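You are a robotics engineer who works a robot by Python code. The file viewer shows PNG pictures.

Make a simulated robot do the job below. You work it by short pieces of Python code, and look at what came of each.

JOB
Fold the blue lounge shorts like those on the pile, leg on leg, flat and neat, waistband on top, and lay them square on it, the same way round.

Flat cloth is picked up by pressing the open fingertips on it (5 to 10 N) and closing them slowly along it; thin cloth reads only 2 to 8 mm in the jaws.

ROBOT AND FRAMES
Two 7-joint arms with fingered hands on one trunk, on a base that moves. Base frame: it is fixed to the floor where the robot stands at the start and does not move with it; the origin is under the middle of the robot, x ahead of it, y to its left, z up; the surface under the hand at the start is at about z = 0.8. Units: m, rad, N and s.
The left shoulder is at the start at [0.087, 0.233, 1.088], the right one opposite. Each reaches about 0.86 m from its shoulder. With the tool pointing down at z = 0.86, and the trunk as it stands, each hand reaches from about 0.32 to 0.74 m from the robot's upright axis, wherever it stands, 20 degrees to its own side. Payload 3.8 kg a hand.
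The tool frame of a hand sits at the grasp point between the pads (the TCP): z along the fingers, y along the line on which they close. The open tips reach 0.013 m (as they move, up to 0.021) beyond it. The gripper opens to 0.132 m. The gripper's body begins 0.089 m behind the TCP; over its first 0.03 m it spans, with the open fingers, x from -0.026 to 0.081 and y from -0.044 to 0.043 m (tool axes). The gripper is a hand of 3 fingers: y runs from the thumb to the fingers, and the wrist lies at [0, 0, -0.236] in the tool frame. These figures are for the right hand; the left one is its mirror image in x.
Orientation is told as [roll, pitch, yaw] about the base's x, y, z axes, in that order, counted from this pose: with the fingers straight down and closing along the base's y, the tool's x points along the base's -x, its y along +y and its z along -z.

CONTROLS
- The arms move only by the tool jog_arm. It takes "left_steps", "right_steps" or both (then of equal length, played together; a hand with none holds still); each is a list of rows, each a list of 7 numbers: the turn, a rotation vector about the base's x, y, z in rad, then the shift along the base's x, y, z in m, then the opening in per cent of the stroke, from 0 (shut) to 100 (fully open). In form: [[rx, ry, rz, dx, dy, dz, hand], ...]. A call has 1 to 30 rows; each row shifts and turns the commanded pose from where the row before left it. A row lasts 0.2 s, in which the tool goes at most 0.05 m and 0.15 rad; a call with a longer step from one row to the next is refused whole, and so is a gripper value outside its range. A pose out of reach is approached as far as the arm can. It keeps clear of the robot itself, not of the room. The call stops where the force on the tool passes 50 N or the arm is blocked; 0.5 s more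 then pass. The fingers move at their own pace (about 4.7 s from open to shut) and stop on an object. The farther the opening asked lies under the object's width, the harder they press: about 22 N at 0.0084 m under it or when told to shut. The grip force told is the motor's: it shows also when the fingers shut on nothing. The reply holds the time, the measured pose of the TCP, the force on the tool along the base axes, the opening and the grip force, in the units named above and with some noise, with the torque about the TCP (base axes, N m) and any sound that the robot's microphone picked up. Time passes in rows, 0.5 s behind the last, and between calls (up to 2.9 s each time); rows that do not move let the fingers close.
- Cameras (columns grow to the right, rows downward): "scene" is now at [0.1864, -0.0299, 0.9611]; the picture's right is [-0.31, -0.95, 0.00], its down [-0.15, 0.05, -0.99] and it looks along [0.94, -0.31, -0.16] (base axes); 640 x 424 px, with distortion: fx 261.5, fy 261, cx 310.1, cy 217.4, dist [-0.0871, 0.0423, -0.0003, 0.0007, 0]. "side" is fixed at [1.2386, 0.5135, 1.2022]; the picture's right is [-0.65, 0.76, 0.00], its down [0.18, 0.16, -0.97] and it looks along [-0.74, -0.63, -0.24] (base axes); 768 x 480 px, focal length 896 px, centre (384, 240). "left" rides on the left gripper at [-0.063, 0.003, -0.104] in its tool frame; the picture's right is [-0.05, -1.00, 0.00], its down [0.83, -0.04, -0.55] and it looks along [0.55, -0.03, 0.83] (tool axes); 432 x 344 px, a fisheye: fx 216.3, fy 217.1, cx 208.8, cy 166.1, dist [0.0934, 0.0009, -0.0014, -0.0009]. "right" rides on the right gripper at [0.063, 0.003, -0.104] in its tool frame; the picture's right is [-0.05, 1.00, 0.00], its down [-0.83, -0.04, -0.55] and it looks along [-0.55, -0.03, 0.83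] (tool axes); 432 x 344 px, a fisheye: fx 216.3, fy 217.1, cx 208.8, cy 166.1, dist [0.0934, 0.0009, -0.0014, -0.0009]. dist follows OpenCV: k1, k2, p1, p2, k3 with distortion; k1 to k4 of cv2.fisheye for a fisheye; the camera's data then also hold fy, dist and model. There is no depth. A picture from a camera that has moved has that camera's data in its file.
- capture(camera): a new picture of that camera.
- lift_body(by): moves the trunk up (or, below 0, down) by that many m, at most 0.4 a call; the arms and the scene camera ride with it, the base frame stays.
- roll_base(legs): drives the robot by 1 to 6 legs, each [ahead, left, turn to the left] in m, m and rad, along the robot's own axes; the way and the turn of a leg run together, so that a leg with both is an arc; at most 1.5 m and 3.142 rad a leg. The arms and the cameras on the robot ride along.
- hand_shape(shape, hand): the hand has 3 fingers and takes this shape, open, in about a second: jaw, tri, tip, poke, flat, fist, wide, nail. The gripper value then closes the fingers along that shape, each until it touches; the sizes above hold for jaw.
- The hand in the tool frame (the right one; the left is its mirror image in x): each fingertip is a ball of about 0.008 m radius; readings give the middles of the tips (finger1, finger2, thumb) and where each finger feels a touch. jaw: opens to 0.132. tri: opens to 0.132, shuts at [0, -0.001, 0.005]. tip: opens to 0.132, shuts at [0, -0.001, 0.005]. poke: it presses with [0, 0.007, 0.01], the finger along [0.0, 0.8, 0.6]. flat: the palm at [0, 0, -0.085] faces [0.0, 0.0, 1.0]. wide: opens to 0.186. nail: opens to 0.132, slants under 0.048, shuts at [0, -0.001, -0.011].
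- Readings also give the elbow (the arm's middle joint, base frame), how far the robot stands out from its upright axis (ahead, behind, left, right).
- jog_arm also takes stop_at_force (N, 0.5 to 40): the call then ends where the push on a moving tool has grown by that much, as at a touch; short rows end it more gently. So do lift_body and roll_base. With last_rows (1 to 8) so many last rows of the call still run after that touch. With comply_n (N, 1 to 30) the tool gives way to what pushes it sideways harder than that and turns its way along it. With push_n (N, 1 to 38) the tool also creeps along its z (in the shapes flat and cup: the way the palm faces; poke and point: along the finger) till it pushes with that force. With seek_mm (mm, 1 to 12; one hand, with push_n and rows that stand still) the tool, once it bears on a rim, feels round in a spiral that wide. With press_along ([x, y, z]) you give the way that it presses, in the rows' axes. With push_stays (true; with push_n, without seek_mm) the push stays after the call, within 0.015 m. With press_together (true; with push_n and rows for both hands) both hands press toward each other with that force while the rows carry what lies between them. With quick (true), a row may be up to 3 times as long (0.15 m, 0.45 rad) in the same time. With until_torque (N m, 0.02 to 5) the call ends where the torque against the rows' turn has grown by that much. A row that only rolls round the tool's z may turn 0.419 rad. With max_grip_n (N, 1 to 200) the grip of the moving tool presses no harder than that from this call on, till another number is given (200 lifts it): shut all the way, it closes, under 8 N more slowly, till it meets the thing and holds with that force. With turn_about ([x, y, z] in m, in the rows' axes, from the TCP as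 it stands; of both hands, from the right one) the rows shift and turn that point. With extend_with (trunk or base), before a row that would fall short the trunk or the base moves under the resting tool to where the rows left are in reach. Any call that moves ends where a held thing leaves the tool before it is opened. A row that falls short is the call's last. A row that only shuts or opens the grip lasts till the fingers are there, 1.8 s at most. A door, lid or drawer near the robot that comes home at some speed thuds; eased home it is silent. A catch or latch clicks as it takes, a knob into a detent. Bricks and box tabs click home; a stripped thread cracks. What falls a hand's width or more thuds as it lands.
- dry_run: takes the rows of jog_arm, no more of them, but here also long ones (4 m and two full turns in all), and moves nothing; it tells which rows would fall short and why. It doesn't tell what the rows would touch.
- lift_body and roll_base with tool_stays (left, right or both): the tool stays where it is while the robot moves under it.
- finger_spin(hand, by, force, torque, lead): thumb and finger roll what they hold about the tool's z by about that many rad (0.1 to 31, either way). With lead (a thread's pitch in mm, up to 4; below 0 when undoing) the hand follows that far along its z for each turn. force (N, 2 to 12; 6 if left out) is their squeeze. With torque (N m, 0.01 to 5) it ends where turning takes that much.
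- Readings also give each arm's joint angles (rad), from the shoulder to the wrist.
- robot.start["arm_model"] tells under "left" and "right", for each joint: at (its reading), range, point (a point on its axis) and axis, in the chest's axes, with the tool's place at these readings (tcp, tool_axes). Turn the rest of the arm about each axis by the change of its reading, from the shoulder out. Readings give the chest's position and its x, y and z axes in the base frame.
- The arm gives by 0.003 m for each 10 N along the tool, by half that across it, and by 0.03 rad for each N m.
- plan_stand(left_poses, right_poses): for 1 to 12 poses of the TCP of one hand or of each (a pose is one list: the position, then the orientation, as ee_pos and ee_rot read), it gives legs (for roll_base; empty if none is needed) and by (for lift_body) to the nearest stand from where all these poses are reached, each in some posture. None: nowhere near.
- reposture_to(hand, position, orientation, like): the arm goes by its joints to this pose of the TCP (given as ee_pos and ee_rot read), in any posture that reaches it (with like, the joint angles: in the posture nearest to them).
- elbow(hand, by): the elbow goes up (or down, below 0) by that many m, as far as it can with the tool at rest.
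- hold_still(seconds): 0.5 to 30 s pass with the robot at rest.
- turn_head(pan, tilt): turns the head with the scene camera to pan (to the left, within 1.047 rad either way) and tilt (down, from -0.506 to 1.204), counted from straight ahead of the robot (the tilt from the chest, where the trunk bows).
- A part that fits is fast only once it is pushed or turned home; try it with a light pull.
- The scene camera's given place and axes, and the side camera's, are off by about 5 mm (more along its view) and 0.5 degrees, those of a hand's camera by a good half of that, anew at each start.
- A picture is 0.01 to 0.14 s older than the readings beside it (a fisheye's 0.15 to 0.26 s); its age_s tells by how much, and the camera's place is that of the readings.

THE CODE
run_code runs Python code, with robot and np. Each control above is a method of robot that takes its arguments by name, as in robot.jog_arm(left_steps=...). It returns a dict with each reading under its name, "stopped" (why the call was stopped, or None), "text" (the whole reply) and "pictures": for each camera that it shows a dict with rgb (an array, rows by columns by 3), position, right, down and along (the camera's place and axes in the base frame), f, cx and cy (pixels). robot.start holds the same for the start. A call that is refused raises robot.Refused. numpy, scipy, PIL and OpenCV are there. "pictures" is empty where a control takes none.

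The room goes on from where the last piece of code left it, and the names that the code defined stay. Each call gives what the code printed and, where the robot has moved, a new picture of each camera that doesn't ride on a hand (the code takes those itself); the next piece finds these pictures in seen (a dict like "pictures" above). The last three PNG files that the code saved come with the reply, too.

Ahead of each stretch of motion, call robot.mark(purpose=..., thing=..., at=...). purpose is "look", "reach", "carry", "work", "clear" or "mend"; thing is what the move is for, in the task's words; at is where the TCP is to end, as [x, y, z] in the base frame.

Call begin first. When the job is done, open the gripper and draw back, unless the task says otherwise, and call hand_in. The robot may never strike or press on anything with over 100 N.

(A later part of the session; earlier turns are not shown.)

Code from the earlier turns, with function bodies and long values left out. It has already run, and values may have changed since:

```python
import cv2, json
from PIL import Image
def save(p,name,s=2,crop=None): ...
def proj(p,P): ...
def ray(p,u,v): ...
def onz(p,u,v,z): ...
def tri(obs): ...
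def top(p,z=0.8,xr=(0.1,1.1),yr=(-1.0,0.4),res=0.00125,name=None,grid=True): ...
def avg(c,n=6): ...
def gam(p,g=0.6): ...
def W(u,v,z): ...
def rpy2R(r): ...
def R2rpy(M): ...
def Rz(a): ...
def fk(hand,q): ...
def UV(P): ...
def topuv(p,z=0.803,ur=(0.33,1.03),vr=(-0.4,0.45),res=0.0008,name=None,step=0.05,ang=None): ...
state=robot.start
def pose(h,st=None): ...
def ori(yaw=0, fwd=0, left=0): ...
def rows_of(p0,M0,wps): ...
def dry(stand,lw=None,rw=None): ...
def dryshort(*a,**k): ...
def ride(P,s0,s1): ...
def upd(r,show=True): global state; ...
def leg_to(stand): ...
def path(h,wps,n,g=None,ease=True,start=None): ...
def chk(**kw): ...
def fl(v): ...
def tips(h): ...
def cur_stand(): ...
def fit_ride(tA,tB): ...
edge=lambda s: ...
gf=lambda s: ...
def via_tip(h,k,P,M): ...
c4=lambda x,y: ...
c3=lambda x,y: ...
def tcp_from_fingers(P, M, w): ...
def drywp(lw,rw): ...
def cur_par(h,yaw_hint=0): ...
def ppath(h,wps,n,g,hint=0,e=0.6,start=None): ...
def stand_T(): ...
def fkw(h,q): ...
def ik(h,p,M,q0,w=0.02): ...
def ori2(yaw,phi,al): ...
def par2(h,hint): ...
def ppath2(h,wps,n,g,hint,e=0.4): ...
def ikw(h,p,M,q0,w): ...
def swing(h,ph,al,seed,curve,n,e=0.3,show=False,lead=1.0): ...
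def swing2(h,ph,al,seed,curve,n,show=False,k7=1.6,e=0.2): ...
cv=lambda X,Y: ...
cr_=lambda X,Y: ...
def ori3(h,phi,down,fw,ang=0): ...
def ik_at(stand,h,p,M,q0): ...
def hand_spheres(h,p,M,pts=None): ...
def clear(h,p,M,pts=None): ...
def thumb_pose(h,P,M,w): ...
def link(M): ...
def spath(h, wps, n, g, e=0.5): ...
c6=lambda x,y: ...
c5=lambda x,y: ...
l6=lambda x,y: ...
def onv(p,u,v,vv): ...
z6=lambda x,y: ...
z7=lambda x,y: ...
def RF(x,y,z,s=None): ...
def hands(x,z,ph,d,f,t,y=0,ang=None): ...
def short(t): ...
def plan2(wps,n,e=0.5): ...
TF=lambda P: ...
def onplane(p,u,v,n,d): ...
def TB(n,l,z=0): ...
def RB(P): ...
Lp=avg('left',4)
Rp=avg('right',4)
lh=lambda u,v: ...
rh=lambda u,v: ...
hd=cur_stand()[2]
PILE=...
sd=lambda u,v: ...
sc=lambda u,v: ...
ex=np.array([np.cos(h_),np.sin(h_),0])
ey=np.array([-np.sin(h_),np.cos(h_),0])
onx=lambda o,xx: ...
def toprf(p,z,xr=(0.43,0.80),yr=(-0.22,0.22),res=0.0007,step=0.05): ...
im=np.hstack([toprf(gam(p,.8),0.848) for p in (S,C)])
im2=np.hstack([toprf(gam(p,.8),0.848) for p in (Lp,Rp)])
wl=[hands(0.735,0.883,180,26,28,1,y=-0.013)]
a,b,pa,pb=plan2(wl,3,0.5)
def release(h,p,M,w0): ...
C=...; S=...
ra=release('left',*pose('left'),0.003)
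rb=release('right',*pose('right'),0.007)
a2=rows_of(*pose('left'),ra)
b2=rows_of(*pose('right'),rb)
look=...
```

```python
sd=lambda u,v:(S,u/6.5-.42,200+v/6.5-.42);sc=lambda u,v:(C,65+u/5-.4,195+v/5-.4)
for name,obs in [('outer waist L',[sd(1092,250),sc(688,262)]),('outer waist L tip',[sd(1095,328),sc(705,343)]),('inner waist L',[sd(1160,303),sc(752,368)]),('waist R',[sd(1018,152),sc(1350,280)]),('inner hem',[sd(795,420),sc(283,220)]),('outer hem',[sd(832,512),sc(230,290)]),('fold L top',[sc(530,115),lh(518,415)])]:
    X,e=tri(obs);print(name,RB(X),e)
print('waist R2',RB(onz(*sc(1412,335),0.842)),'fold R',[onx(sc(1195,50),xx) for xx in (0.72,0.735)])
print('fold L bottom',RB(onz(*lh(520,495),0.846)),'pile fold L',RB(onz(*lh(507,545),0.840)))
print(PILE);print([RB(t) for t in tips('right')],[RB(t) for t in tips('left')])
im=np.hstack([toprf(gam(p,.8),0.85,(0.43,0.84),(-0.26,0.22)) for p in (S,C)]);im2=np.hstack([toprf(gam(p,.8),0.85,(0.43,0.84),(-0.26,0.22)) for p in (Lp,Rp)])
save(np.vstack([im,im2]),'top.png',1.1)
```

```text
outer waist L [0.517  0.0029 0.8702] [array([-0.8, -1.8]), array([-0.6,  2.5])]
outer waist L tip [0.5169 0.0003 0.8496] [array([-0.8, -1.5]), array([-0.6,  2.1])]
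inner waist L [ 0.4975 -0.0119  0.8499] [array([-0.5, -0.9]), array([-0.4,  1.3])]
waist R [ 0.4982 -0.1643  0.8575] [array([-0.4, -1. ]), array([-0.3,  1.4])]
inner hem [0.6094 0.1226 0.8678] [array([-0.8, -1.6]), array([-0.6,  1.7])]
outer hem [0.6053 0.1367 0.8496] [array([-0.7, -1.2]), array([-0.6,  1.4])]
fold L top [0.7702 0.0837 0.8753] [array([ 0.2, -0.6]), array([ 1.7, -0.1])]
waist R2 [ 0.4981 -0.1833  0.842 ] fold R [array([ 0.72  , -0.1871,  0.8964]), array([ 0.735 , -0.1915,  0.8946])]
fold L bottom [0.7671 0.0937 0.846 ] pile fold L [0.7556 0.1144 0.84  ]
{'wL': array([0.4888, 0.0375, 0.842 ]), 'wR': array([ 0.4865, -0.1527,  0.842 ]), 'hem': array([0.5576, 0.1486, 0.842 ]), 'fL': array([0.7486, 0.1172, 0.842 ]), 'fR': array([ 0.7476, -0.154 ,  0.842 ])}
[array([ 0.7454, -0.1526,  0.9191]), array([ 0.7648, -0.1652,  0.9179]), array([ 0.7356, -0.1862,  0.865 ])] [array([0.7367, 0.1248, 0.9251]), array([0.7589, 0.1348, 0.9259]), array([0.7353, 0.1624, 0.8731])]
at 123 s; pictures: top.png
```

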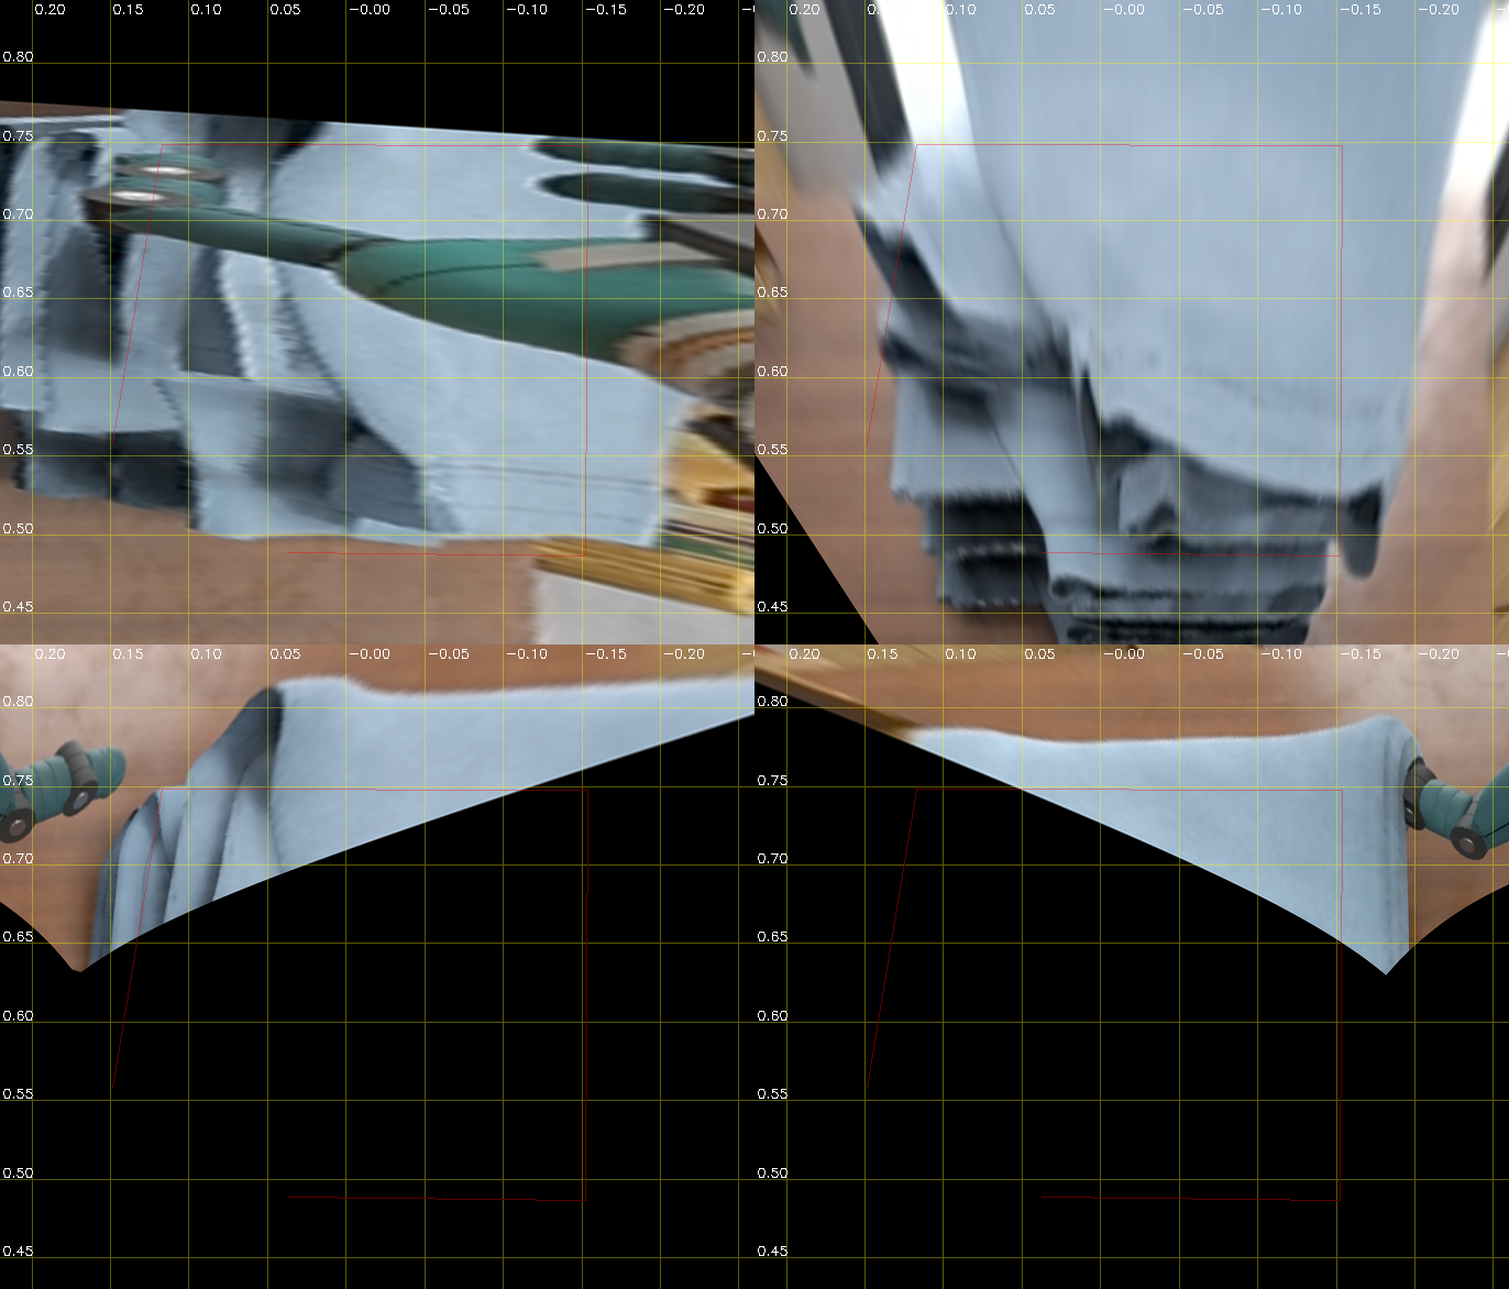

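```python
T0=tips('right')[2];outR=[]
ws=np.maximum(0.044-0.0056*np.arange(1,9),0.003)
for i,w in enumerate(ws):
    s=(i+1)/8;M2=ori3('right',176,32-4*s,28,hd)
    outR.append((thumb_pose('right',T0+0.005*s*ey+[0,0,0.003*s],M2,w)[0],M2,0))
P1=outR[-1][0]
for i in range(1,9):
    s=i/8;s=3*s*s-2*s**3
    outR.append((P1+s*(0.038*ey-0.003*ex),ori3('right',176,28,28,hd+6*s),0))
b=rows_of(*pose('right'),outR)
ML=ori3('left',184,40,28,hd);wL=0.046
TL=tips('left')[2]
a,pa=spath('left',[(thumb_pose('left',TL+[0,0,0.03]-0.008*ey,ori3('left',184,36,28,hd),wL)[0],ori3('left',184,36,28,hd),0.5),(thumb_pose('left',RF(0.73,0.10,0.912),ML,wL)[0],ML,1)],16,35)
if chk(left_steps=a,right_steps=b):
    robot.mark(purpose="mend",thing="folded blue lounge shorts, back square on the pile",at=[float(x) for x in outR[-1][0]])
    r=upd(robot.jog_arm(left_steps=a,right_steps=b,max_grip_n=10))
    look()
```

```text
left_steps max step 0.009 0.011
right_steps max step 0.007 0.019
every row is in reach
stopped: None clock 126.3
left uvz [ 0.8221 -0.4237  0.9386] rpy [  49.8    3.  -177.6] F [0.4, -0.1, 0.3] w 0.0462 gf 0.0
right uvz [ 0.7983 -0.6484  0.8797] rpy [ 61.6   3.5 -46.9] F [0.3, 0.4, 2.1] w 0.0 gf 9.8
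base [ 0.0816 -0.4361] -5.5
at 126 s; pictures: scene, side, side.png, scene.png, hands.png
```

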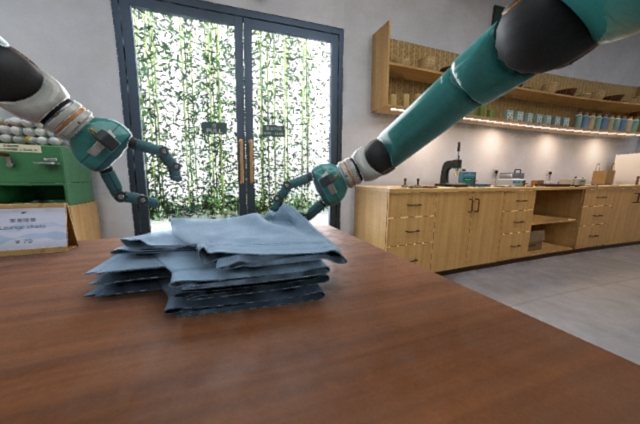

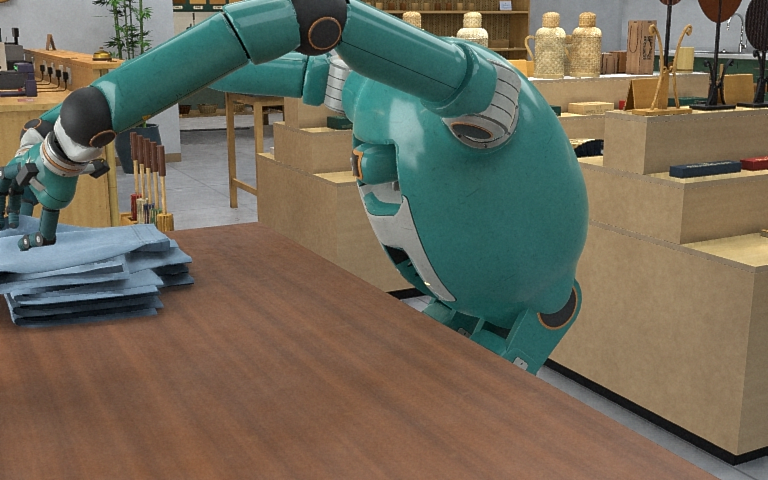

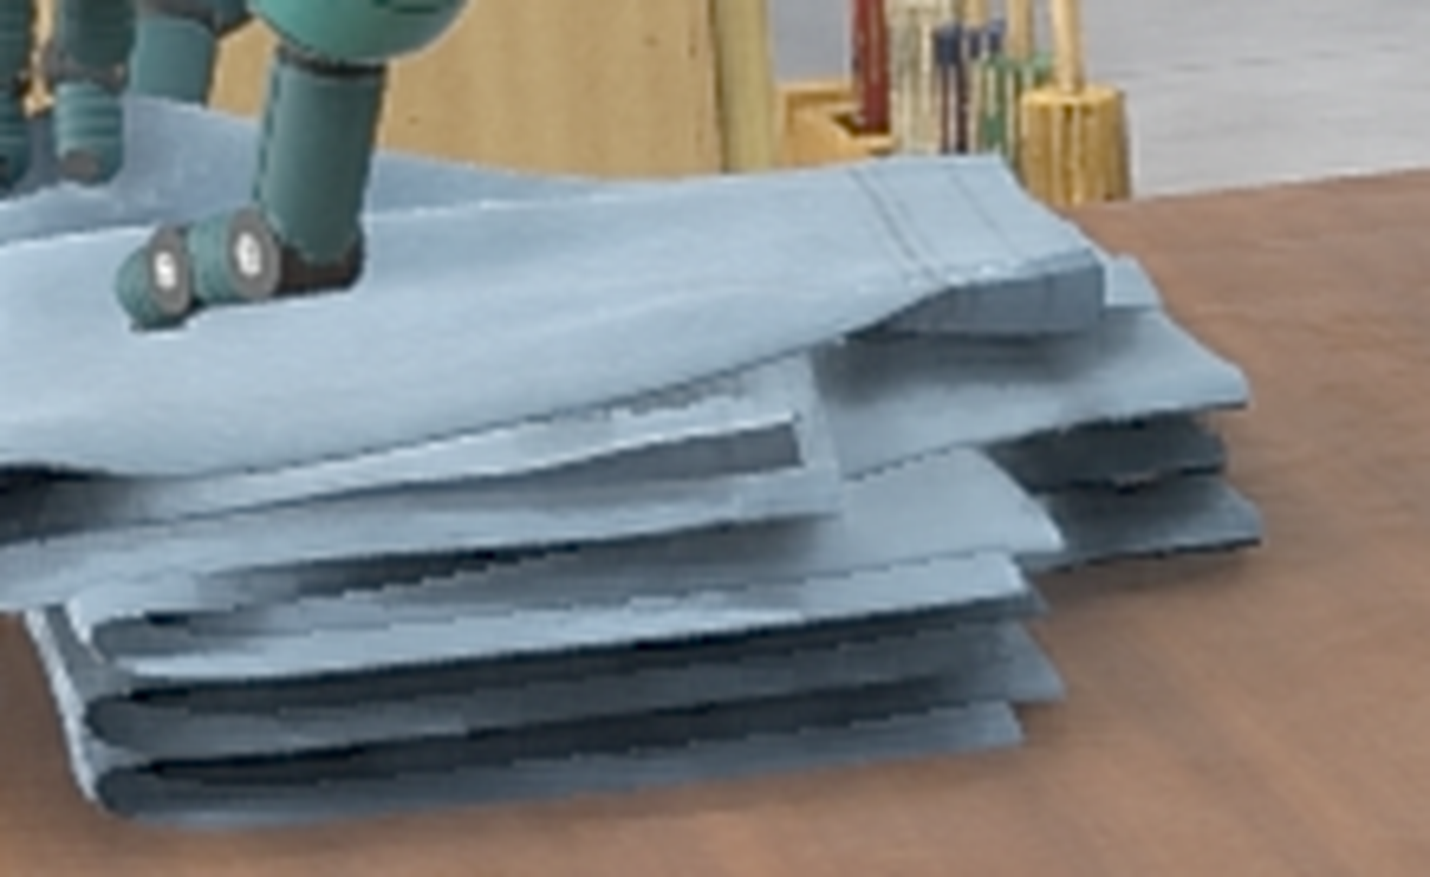

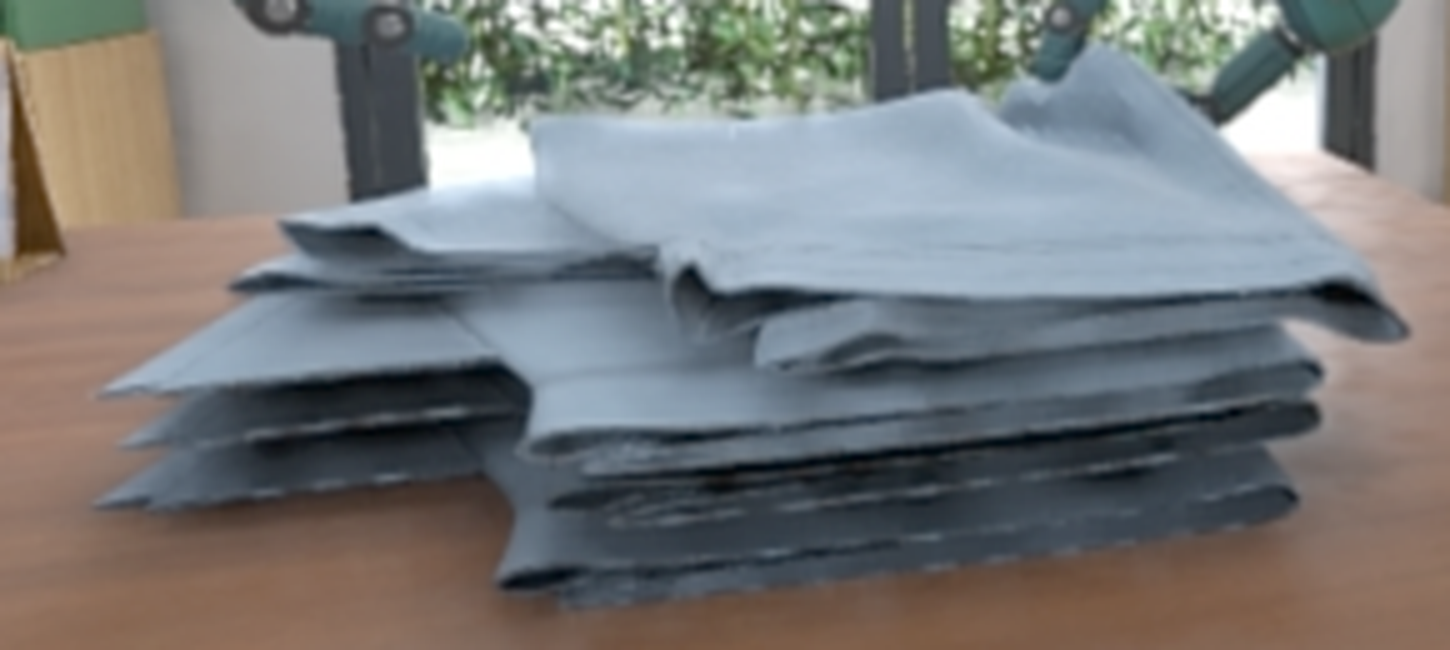

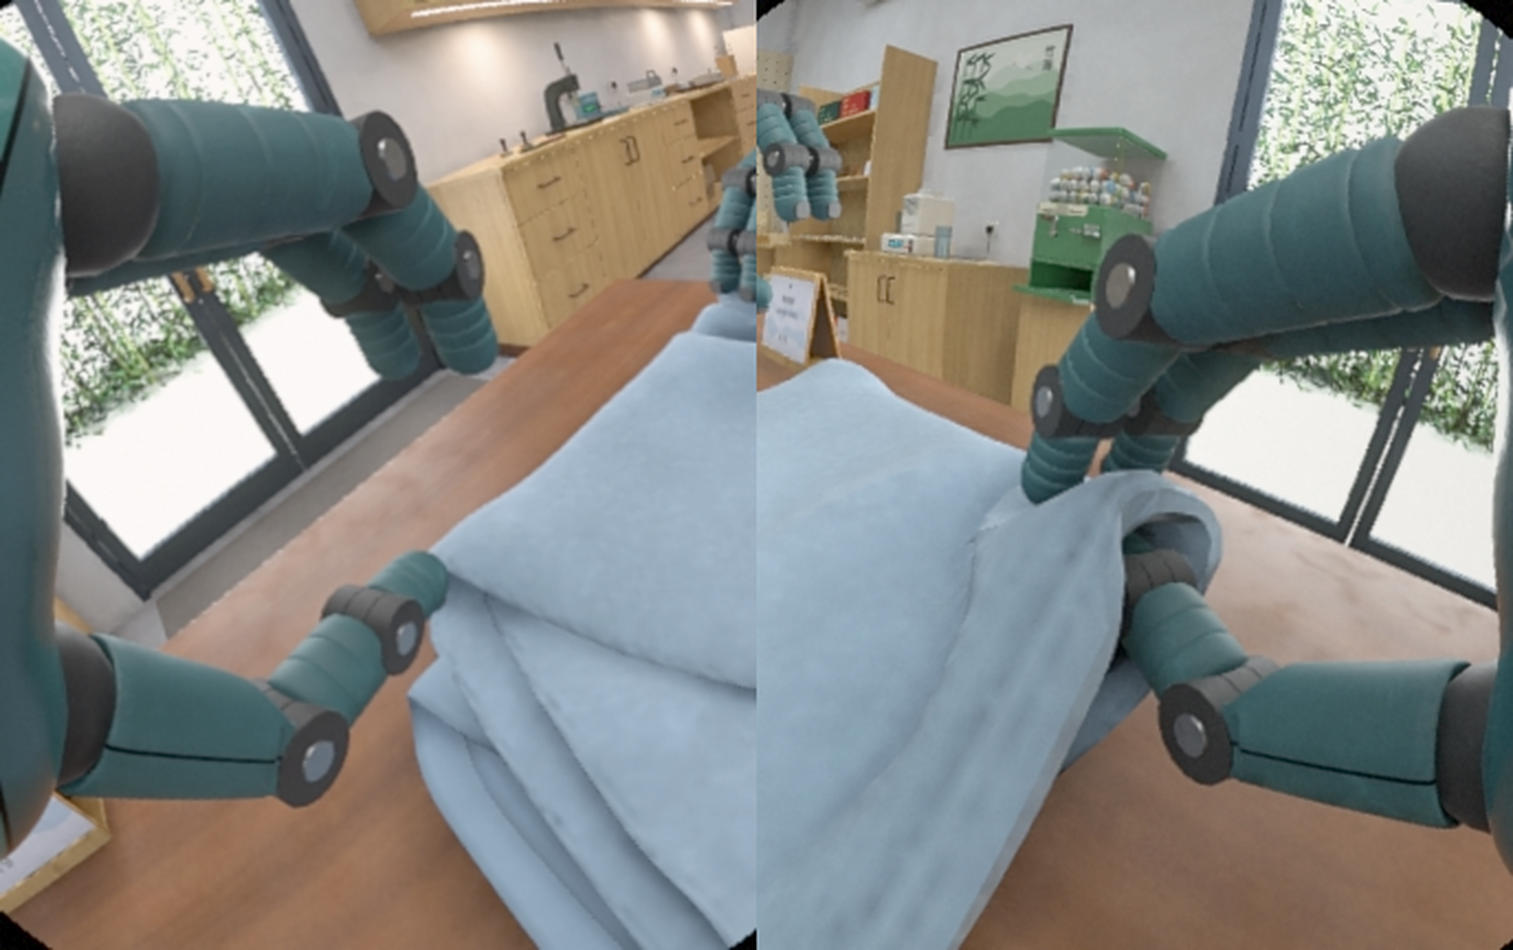

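```python
print(state['right_fingertips'],state['left_fingertips'])
Lp=avg('left',12);Rp=avg('right',12);C=avg('scene',16)
a_=Image.fromarray(np.rot90(gam(Rp,.8)['rgb'],1)).crop((70,160,260,350)).resize((950,950),Image.LANCZOS)
b_=Image.fromarray(gam(C,.8)['rgb']).crop((235,165,335,265)).resize((950,950),Image.LANCZOS)
Image.fromarray(np.hstack([np.array(a_),np.array(b_)])).save('r.png')
a_=Image.fromarray(np.rot90(gam(Lp,.8)['rgb'],-1)).crop((154,200,344,390)).resize((950,950),Image.LANCZOS)
b_=Image.fromarray(np.rot90(gam(Lp,.8)['rgb'],-1)).crop((264,90,344,170)).resize((950,950),Image.LANCZOS)
Image.fromarray(np.hstack([np.array(a_),np.array(b_)])).save('l.png')
save(gam(S,.6),'side.png',10,crop=(0,205,110,315))
```

```text
[[0.0113, 0.005, 0.0072], [-0.0131, 0.0054, 0.0053], [0.0005, -0.0125, 0.0046]] [[-0.0122, 0.0311, 0.0045], [0.0121, 0.031, 0.0054], [-0.0001, -0.0319, 0.0035]]
at 126 s; pictures: r.png, l.png, side.png
```

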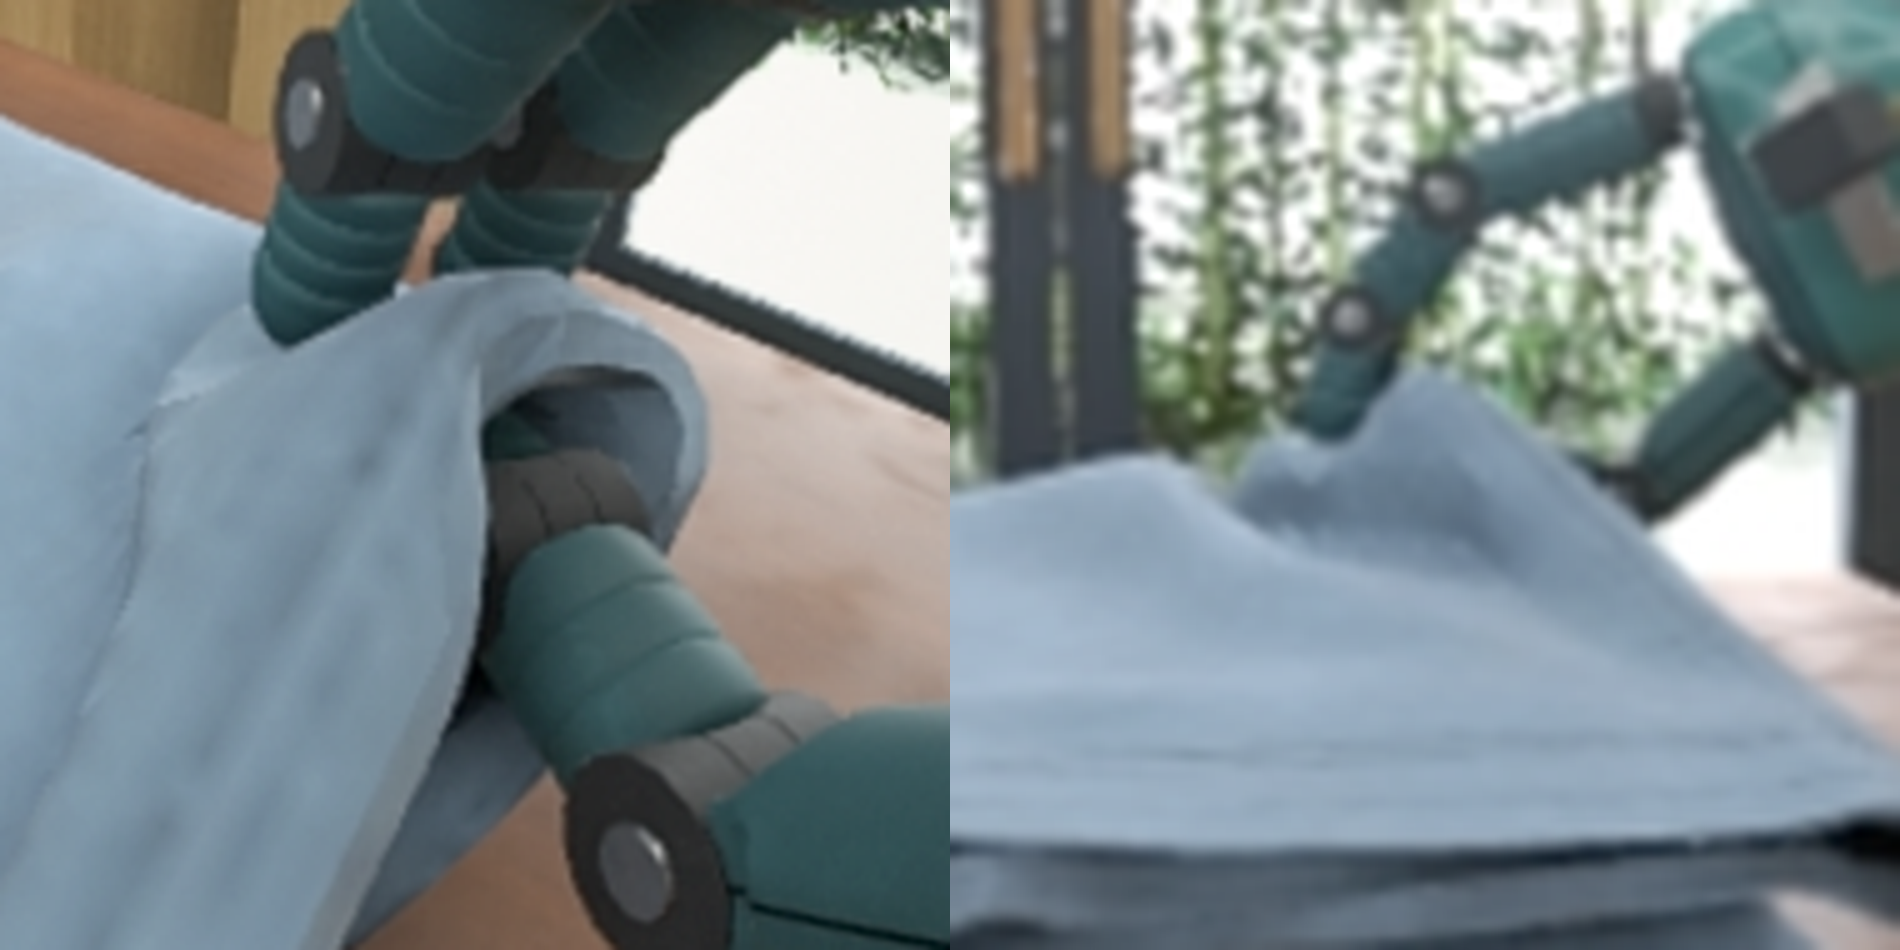

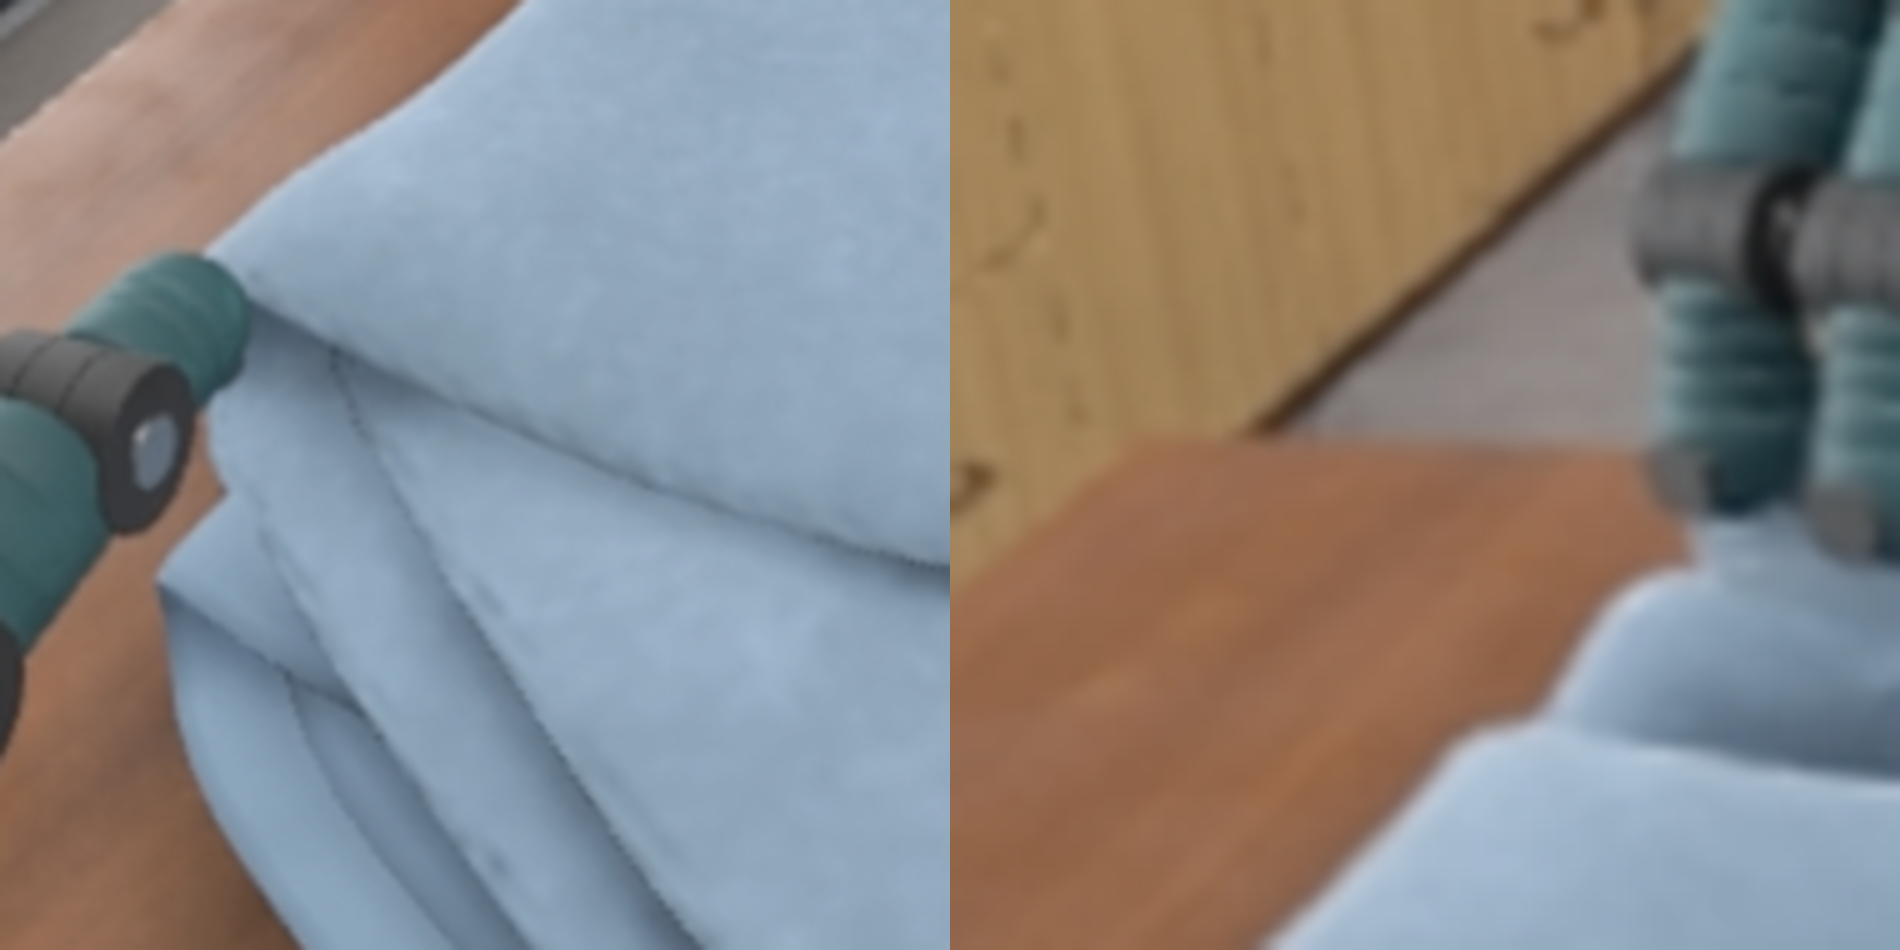

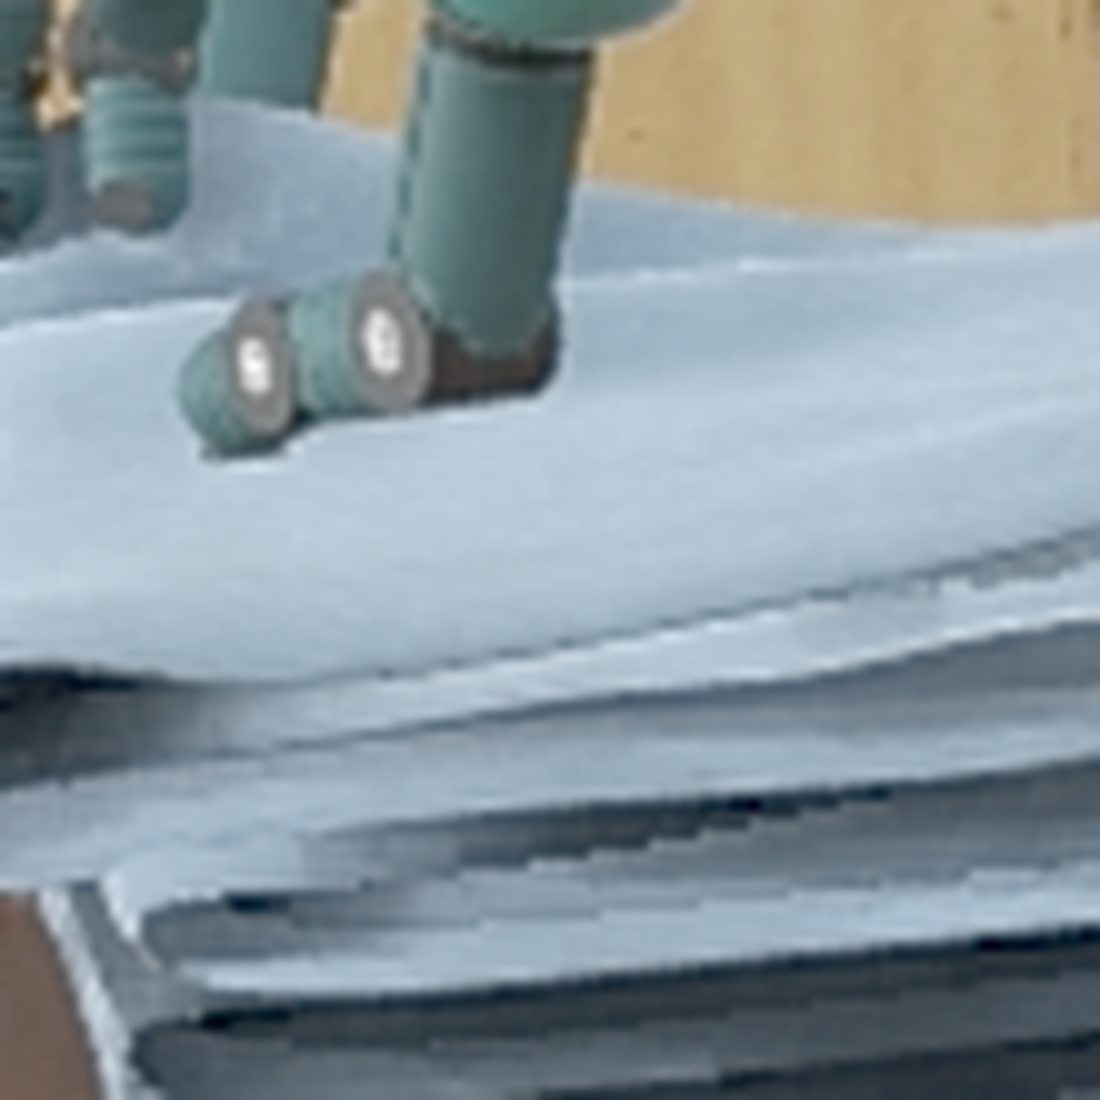

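```python
def curve3(pa_,ptsA,pb_,ptsB,dr=(0.05,0.4)):
    B=np.array(ptsB,float);t=np.linspace(0,len(B)-1,400);Bi=np.c_[np.interp(t,np.arange(len(B)),B[:,0]),np.interp(t,np.arange(len(B)),B[:,1])]
    out=[]
    for u,v in ptsA:
        w=ray(pa_,u,v);ds=np.linspace(*dr,1400);P=np.array(pa_['position'])+ds[:,None]*w;q=proj(pb_,P)
        D=np.linalg.norm(q[:,None]-Bi[None],axis=2).min(1);i=D.argmin();out.append((RB(P[i]),round(D[i],1)))
    return out
sd10=lambda L:[(u/10-.45,205+v/10-.45) for u,v in L]
l5=lambda L:[(200+v/5-.4,343-(154+u/5-.4)) for u,v in L]
for nm,A,B in [('outer flap',[(250,298),(330,345),(450,405),(600,465),(750,520),(950,570)],[(-200,668),(0,662),(100,668),(170,685),(300,680),(500,660),(700,620),(900,575),(1100,525)]),
  ('inner leg',[(330,350),(350,410),(400,500),(470,620),(560,750),(700,940)],[(-200,795),(0,780),(100,768),(300,745),(500,722),(700,690),(850,675)]),
  ('outer leg',[(215,465),(260,540),(340,690),(420,800),(530,945)],[(-200,890),(0,890),(100,868),(300,835),(500,815),(700,800)])]:
    print(nm);[print('  ',o) for o in curve3(Lp,l5(A),S,sd10(B))]
print('thumb L',RB(tips('left')[2]),'proj side',(proj(S,tips('left')[2])-[0,205]+.45)*10)
q=proj(Lp,tips('left')[2]);print('proj left',(343-q[1]-154+.4)*5,(q[0]-200+.4)*5)
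print('thumb tri',[ (RB(X),e) for X,e in [tri([(S,*sd10([(235,400)])[0]),(Lp,*l5([(195,312)])[0]),sc(445,40)])]])
```

```text
outer flap
   (array([0.7654, 0.0747, 0.8631]), np.float64(0.1))
   (array([0.7495, 0.0716, 0.8585]), np.float64(0.1))
   (array([0.7277, 0.0666, 0.8538]), np.float64(0.1))
   (array([0.7029, 0.0603, 0.8516]), np.float64(0.1))
   (array([0.6798, 0.0554, 0.8521]), np.float64(0.1))
   (array([0.6532, 0.047 , 0.8528]), np.float64(0.1))
inner leg
   (array([0.759 , 0.0673, 0.8444]), np.float64(0.1))
   (array([0.7451, 0.0749, 0.8465]), np.float64(0.1))
   (array([0.725 , 0.0826, 0.8486]), np.float64(0.0))
   (array([0.7019, 0.091 , 0.851 ]), np.float64(0.1))
   (array([0.6794, 0.0974, 0.8536]), np.float64(0.1))
   (array([0.6512, 0.1046, 0.8546]), np.float64(4.6))
outer leg
   (array([0.7623, 0.0964, 0.8376]), np.float64(0.0))
   (array([0.7424, 0.1012, 0.8403]), np.float64(0.1))
   (array([0.7119, 0.11  , 0.8428]), np.float64(0.1))
   (array([0.6915, 0.1135, 0.8429]), np.float64(0.1))
   (array([0.6676, 0.1173, 0.8406]), np.float64(9.7))
thumb L [0.7294 0.0998 0.912 ] proj side [263.554  331.4072]
proj left 168.16395535877444 316.1834168749631
thumb tri [(array([0.7324, 0.1004, 0.9067]), [array([ 0.9, -2.7]), array([4.5, 6.1]), array([2.5, 1.5])])]
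at 126 s; pictures: none, as the robot has not moved
```

```python
ML=ori3('left',184,38,28,hd)
P1=thumb_pose('left',RF(0.752,0.125,0.893),ML,wL)[0];P2=thumb_pose('left',RF(0.759,0.108,0.865),ML,wL)[0]
a,pa=spath('left',[(P1,ML,0.55),(P2,ML,1)],7,35)
print(ikw('left',P2,ML,np.array(state['left_joint angles']),0.01).round(2),ikw('left',thumb_pose('left',RF(0.759,0.055,0.865),ML,wL)[0],ML,np.array(state['left_joint angles']),0.01).round(2),state['left_joint angles'])
if chk(left_steps=a):
    robot.mark(purpose="mend",thing="left end of the shorts' fold",at=[float(x) for x in P2])
    r=upd(robot.jog_arm(left_steps=a))
    def lookL():
        global S,C,Lp
        S=avg('side',12);C=avg('scene',12);Lp=avg('left',10)
        a_=Image.fromarray(np.rot90(gam(Lp,.7)['rgb'],-1)).crop((130,150,320,340)).resize((950,950),Image.LANCZOS)
        b_=Image.fromarray(gam(C,.7)['rgb']).crop((110,180,205,275)).resize((950,950),Image.LANCZOS)
        Image.fromarray(np.hstack([np.array(a_),np.array(b_)])).save('l.png')
        save(gam(S,.6),'side.png',10,crop=(0,205,110,315))
        print(RB(tips('left')[2]),state['left_joint angles'])
    lookL()
```

```text
[ 2.24  0.71 -2.47  0.82 -2.61 -0.79 -1.65] [ 2.26  0.62 -2.47  0.82 -2.59 -0.72 -1.6 ] [2.438, 0.768, -2.543, 1.061, -2.623, -0.717, -1.604]
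left_steps max step 0.013 0.013
every row is in reach
stopped: None clock 128.2
left uvz [ 0.8522 -0.4179  0.8934] rpy [  51.6    3.  -177.5] F [0.6, -0.2, 0.3] w 0.0462 gf 0.0
right uvz [ 0.7983 -0.6486  0.8797] rpy [ 61.7   3.5 -47. ] F [0.3, 0.3, 2.3] w 0.0 gf 10.4
base [ 0.0816 -0.4361] -5.5
[0.7592 0.1077 0.8663] [2.244, 0.702, -2.482, 0.813, -2.599, -0.798, -1.644]
at 128 s; pictures: scene, side, l.png, side.png
```

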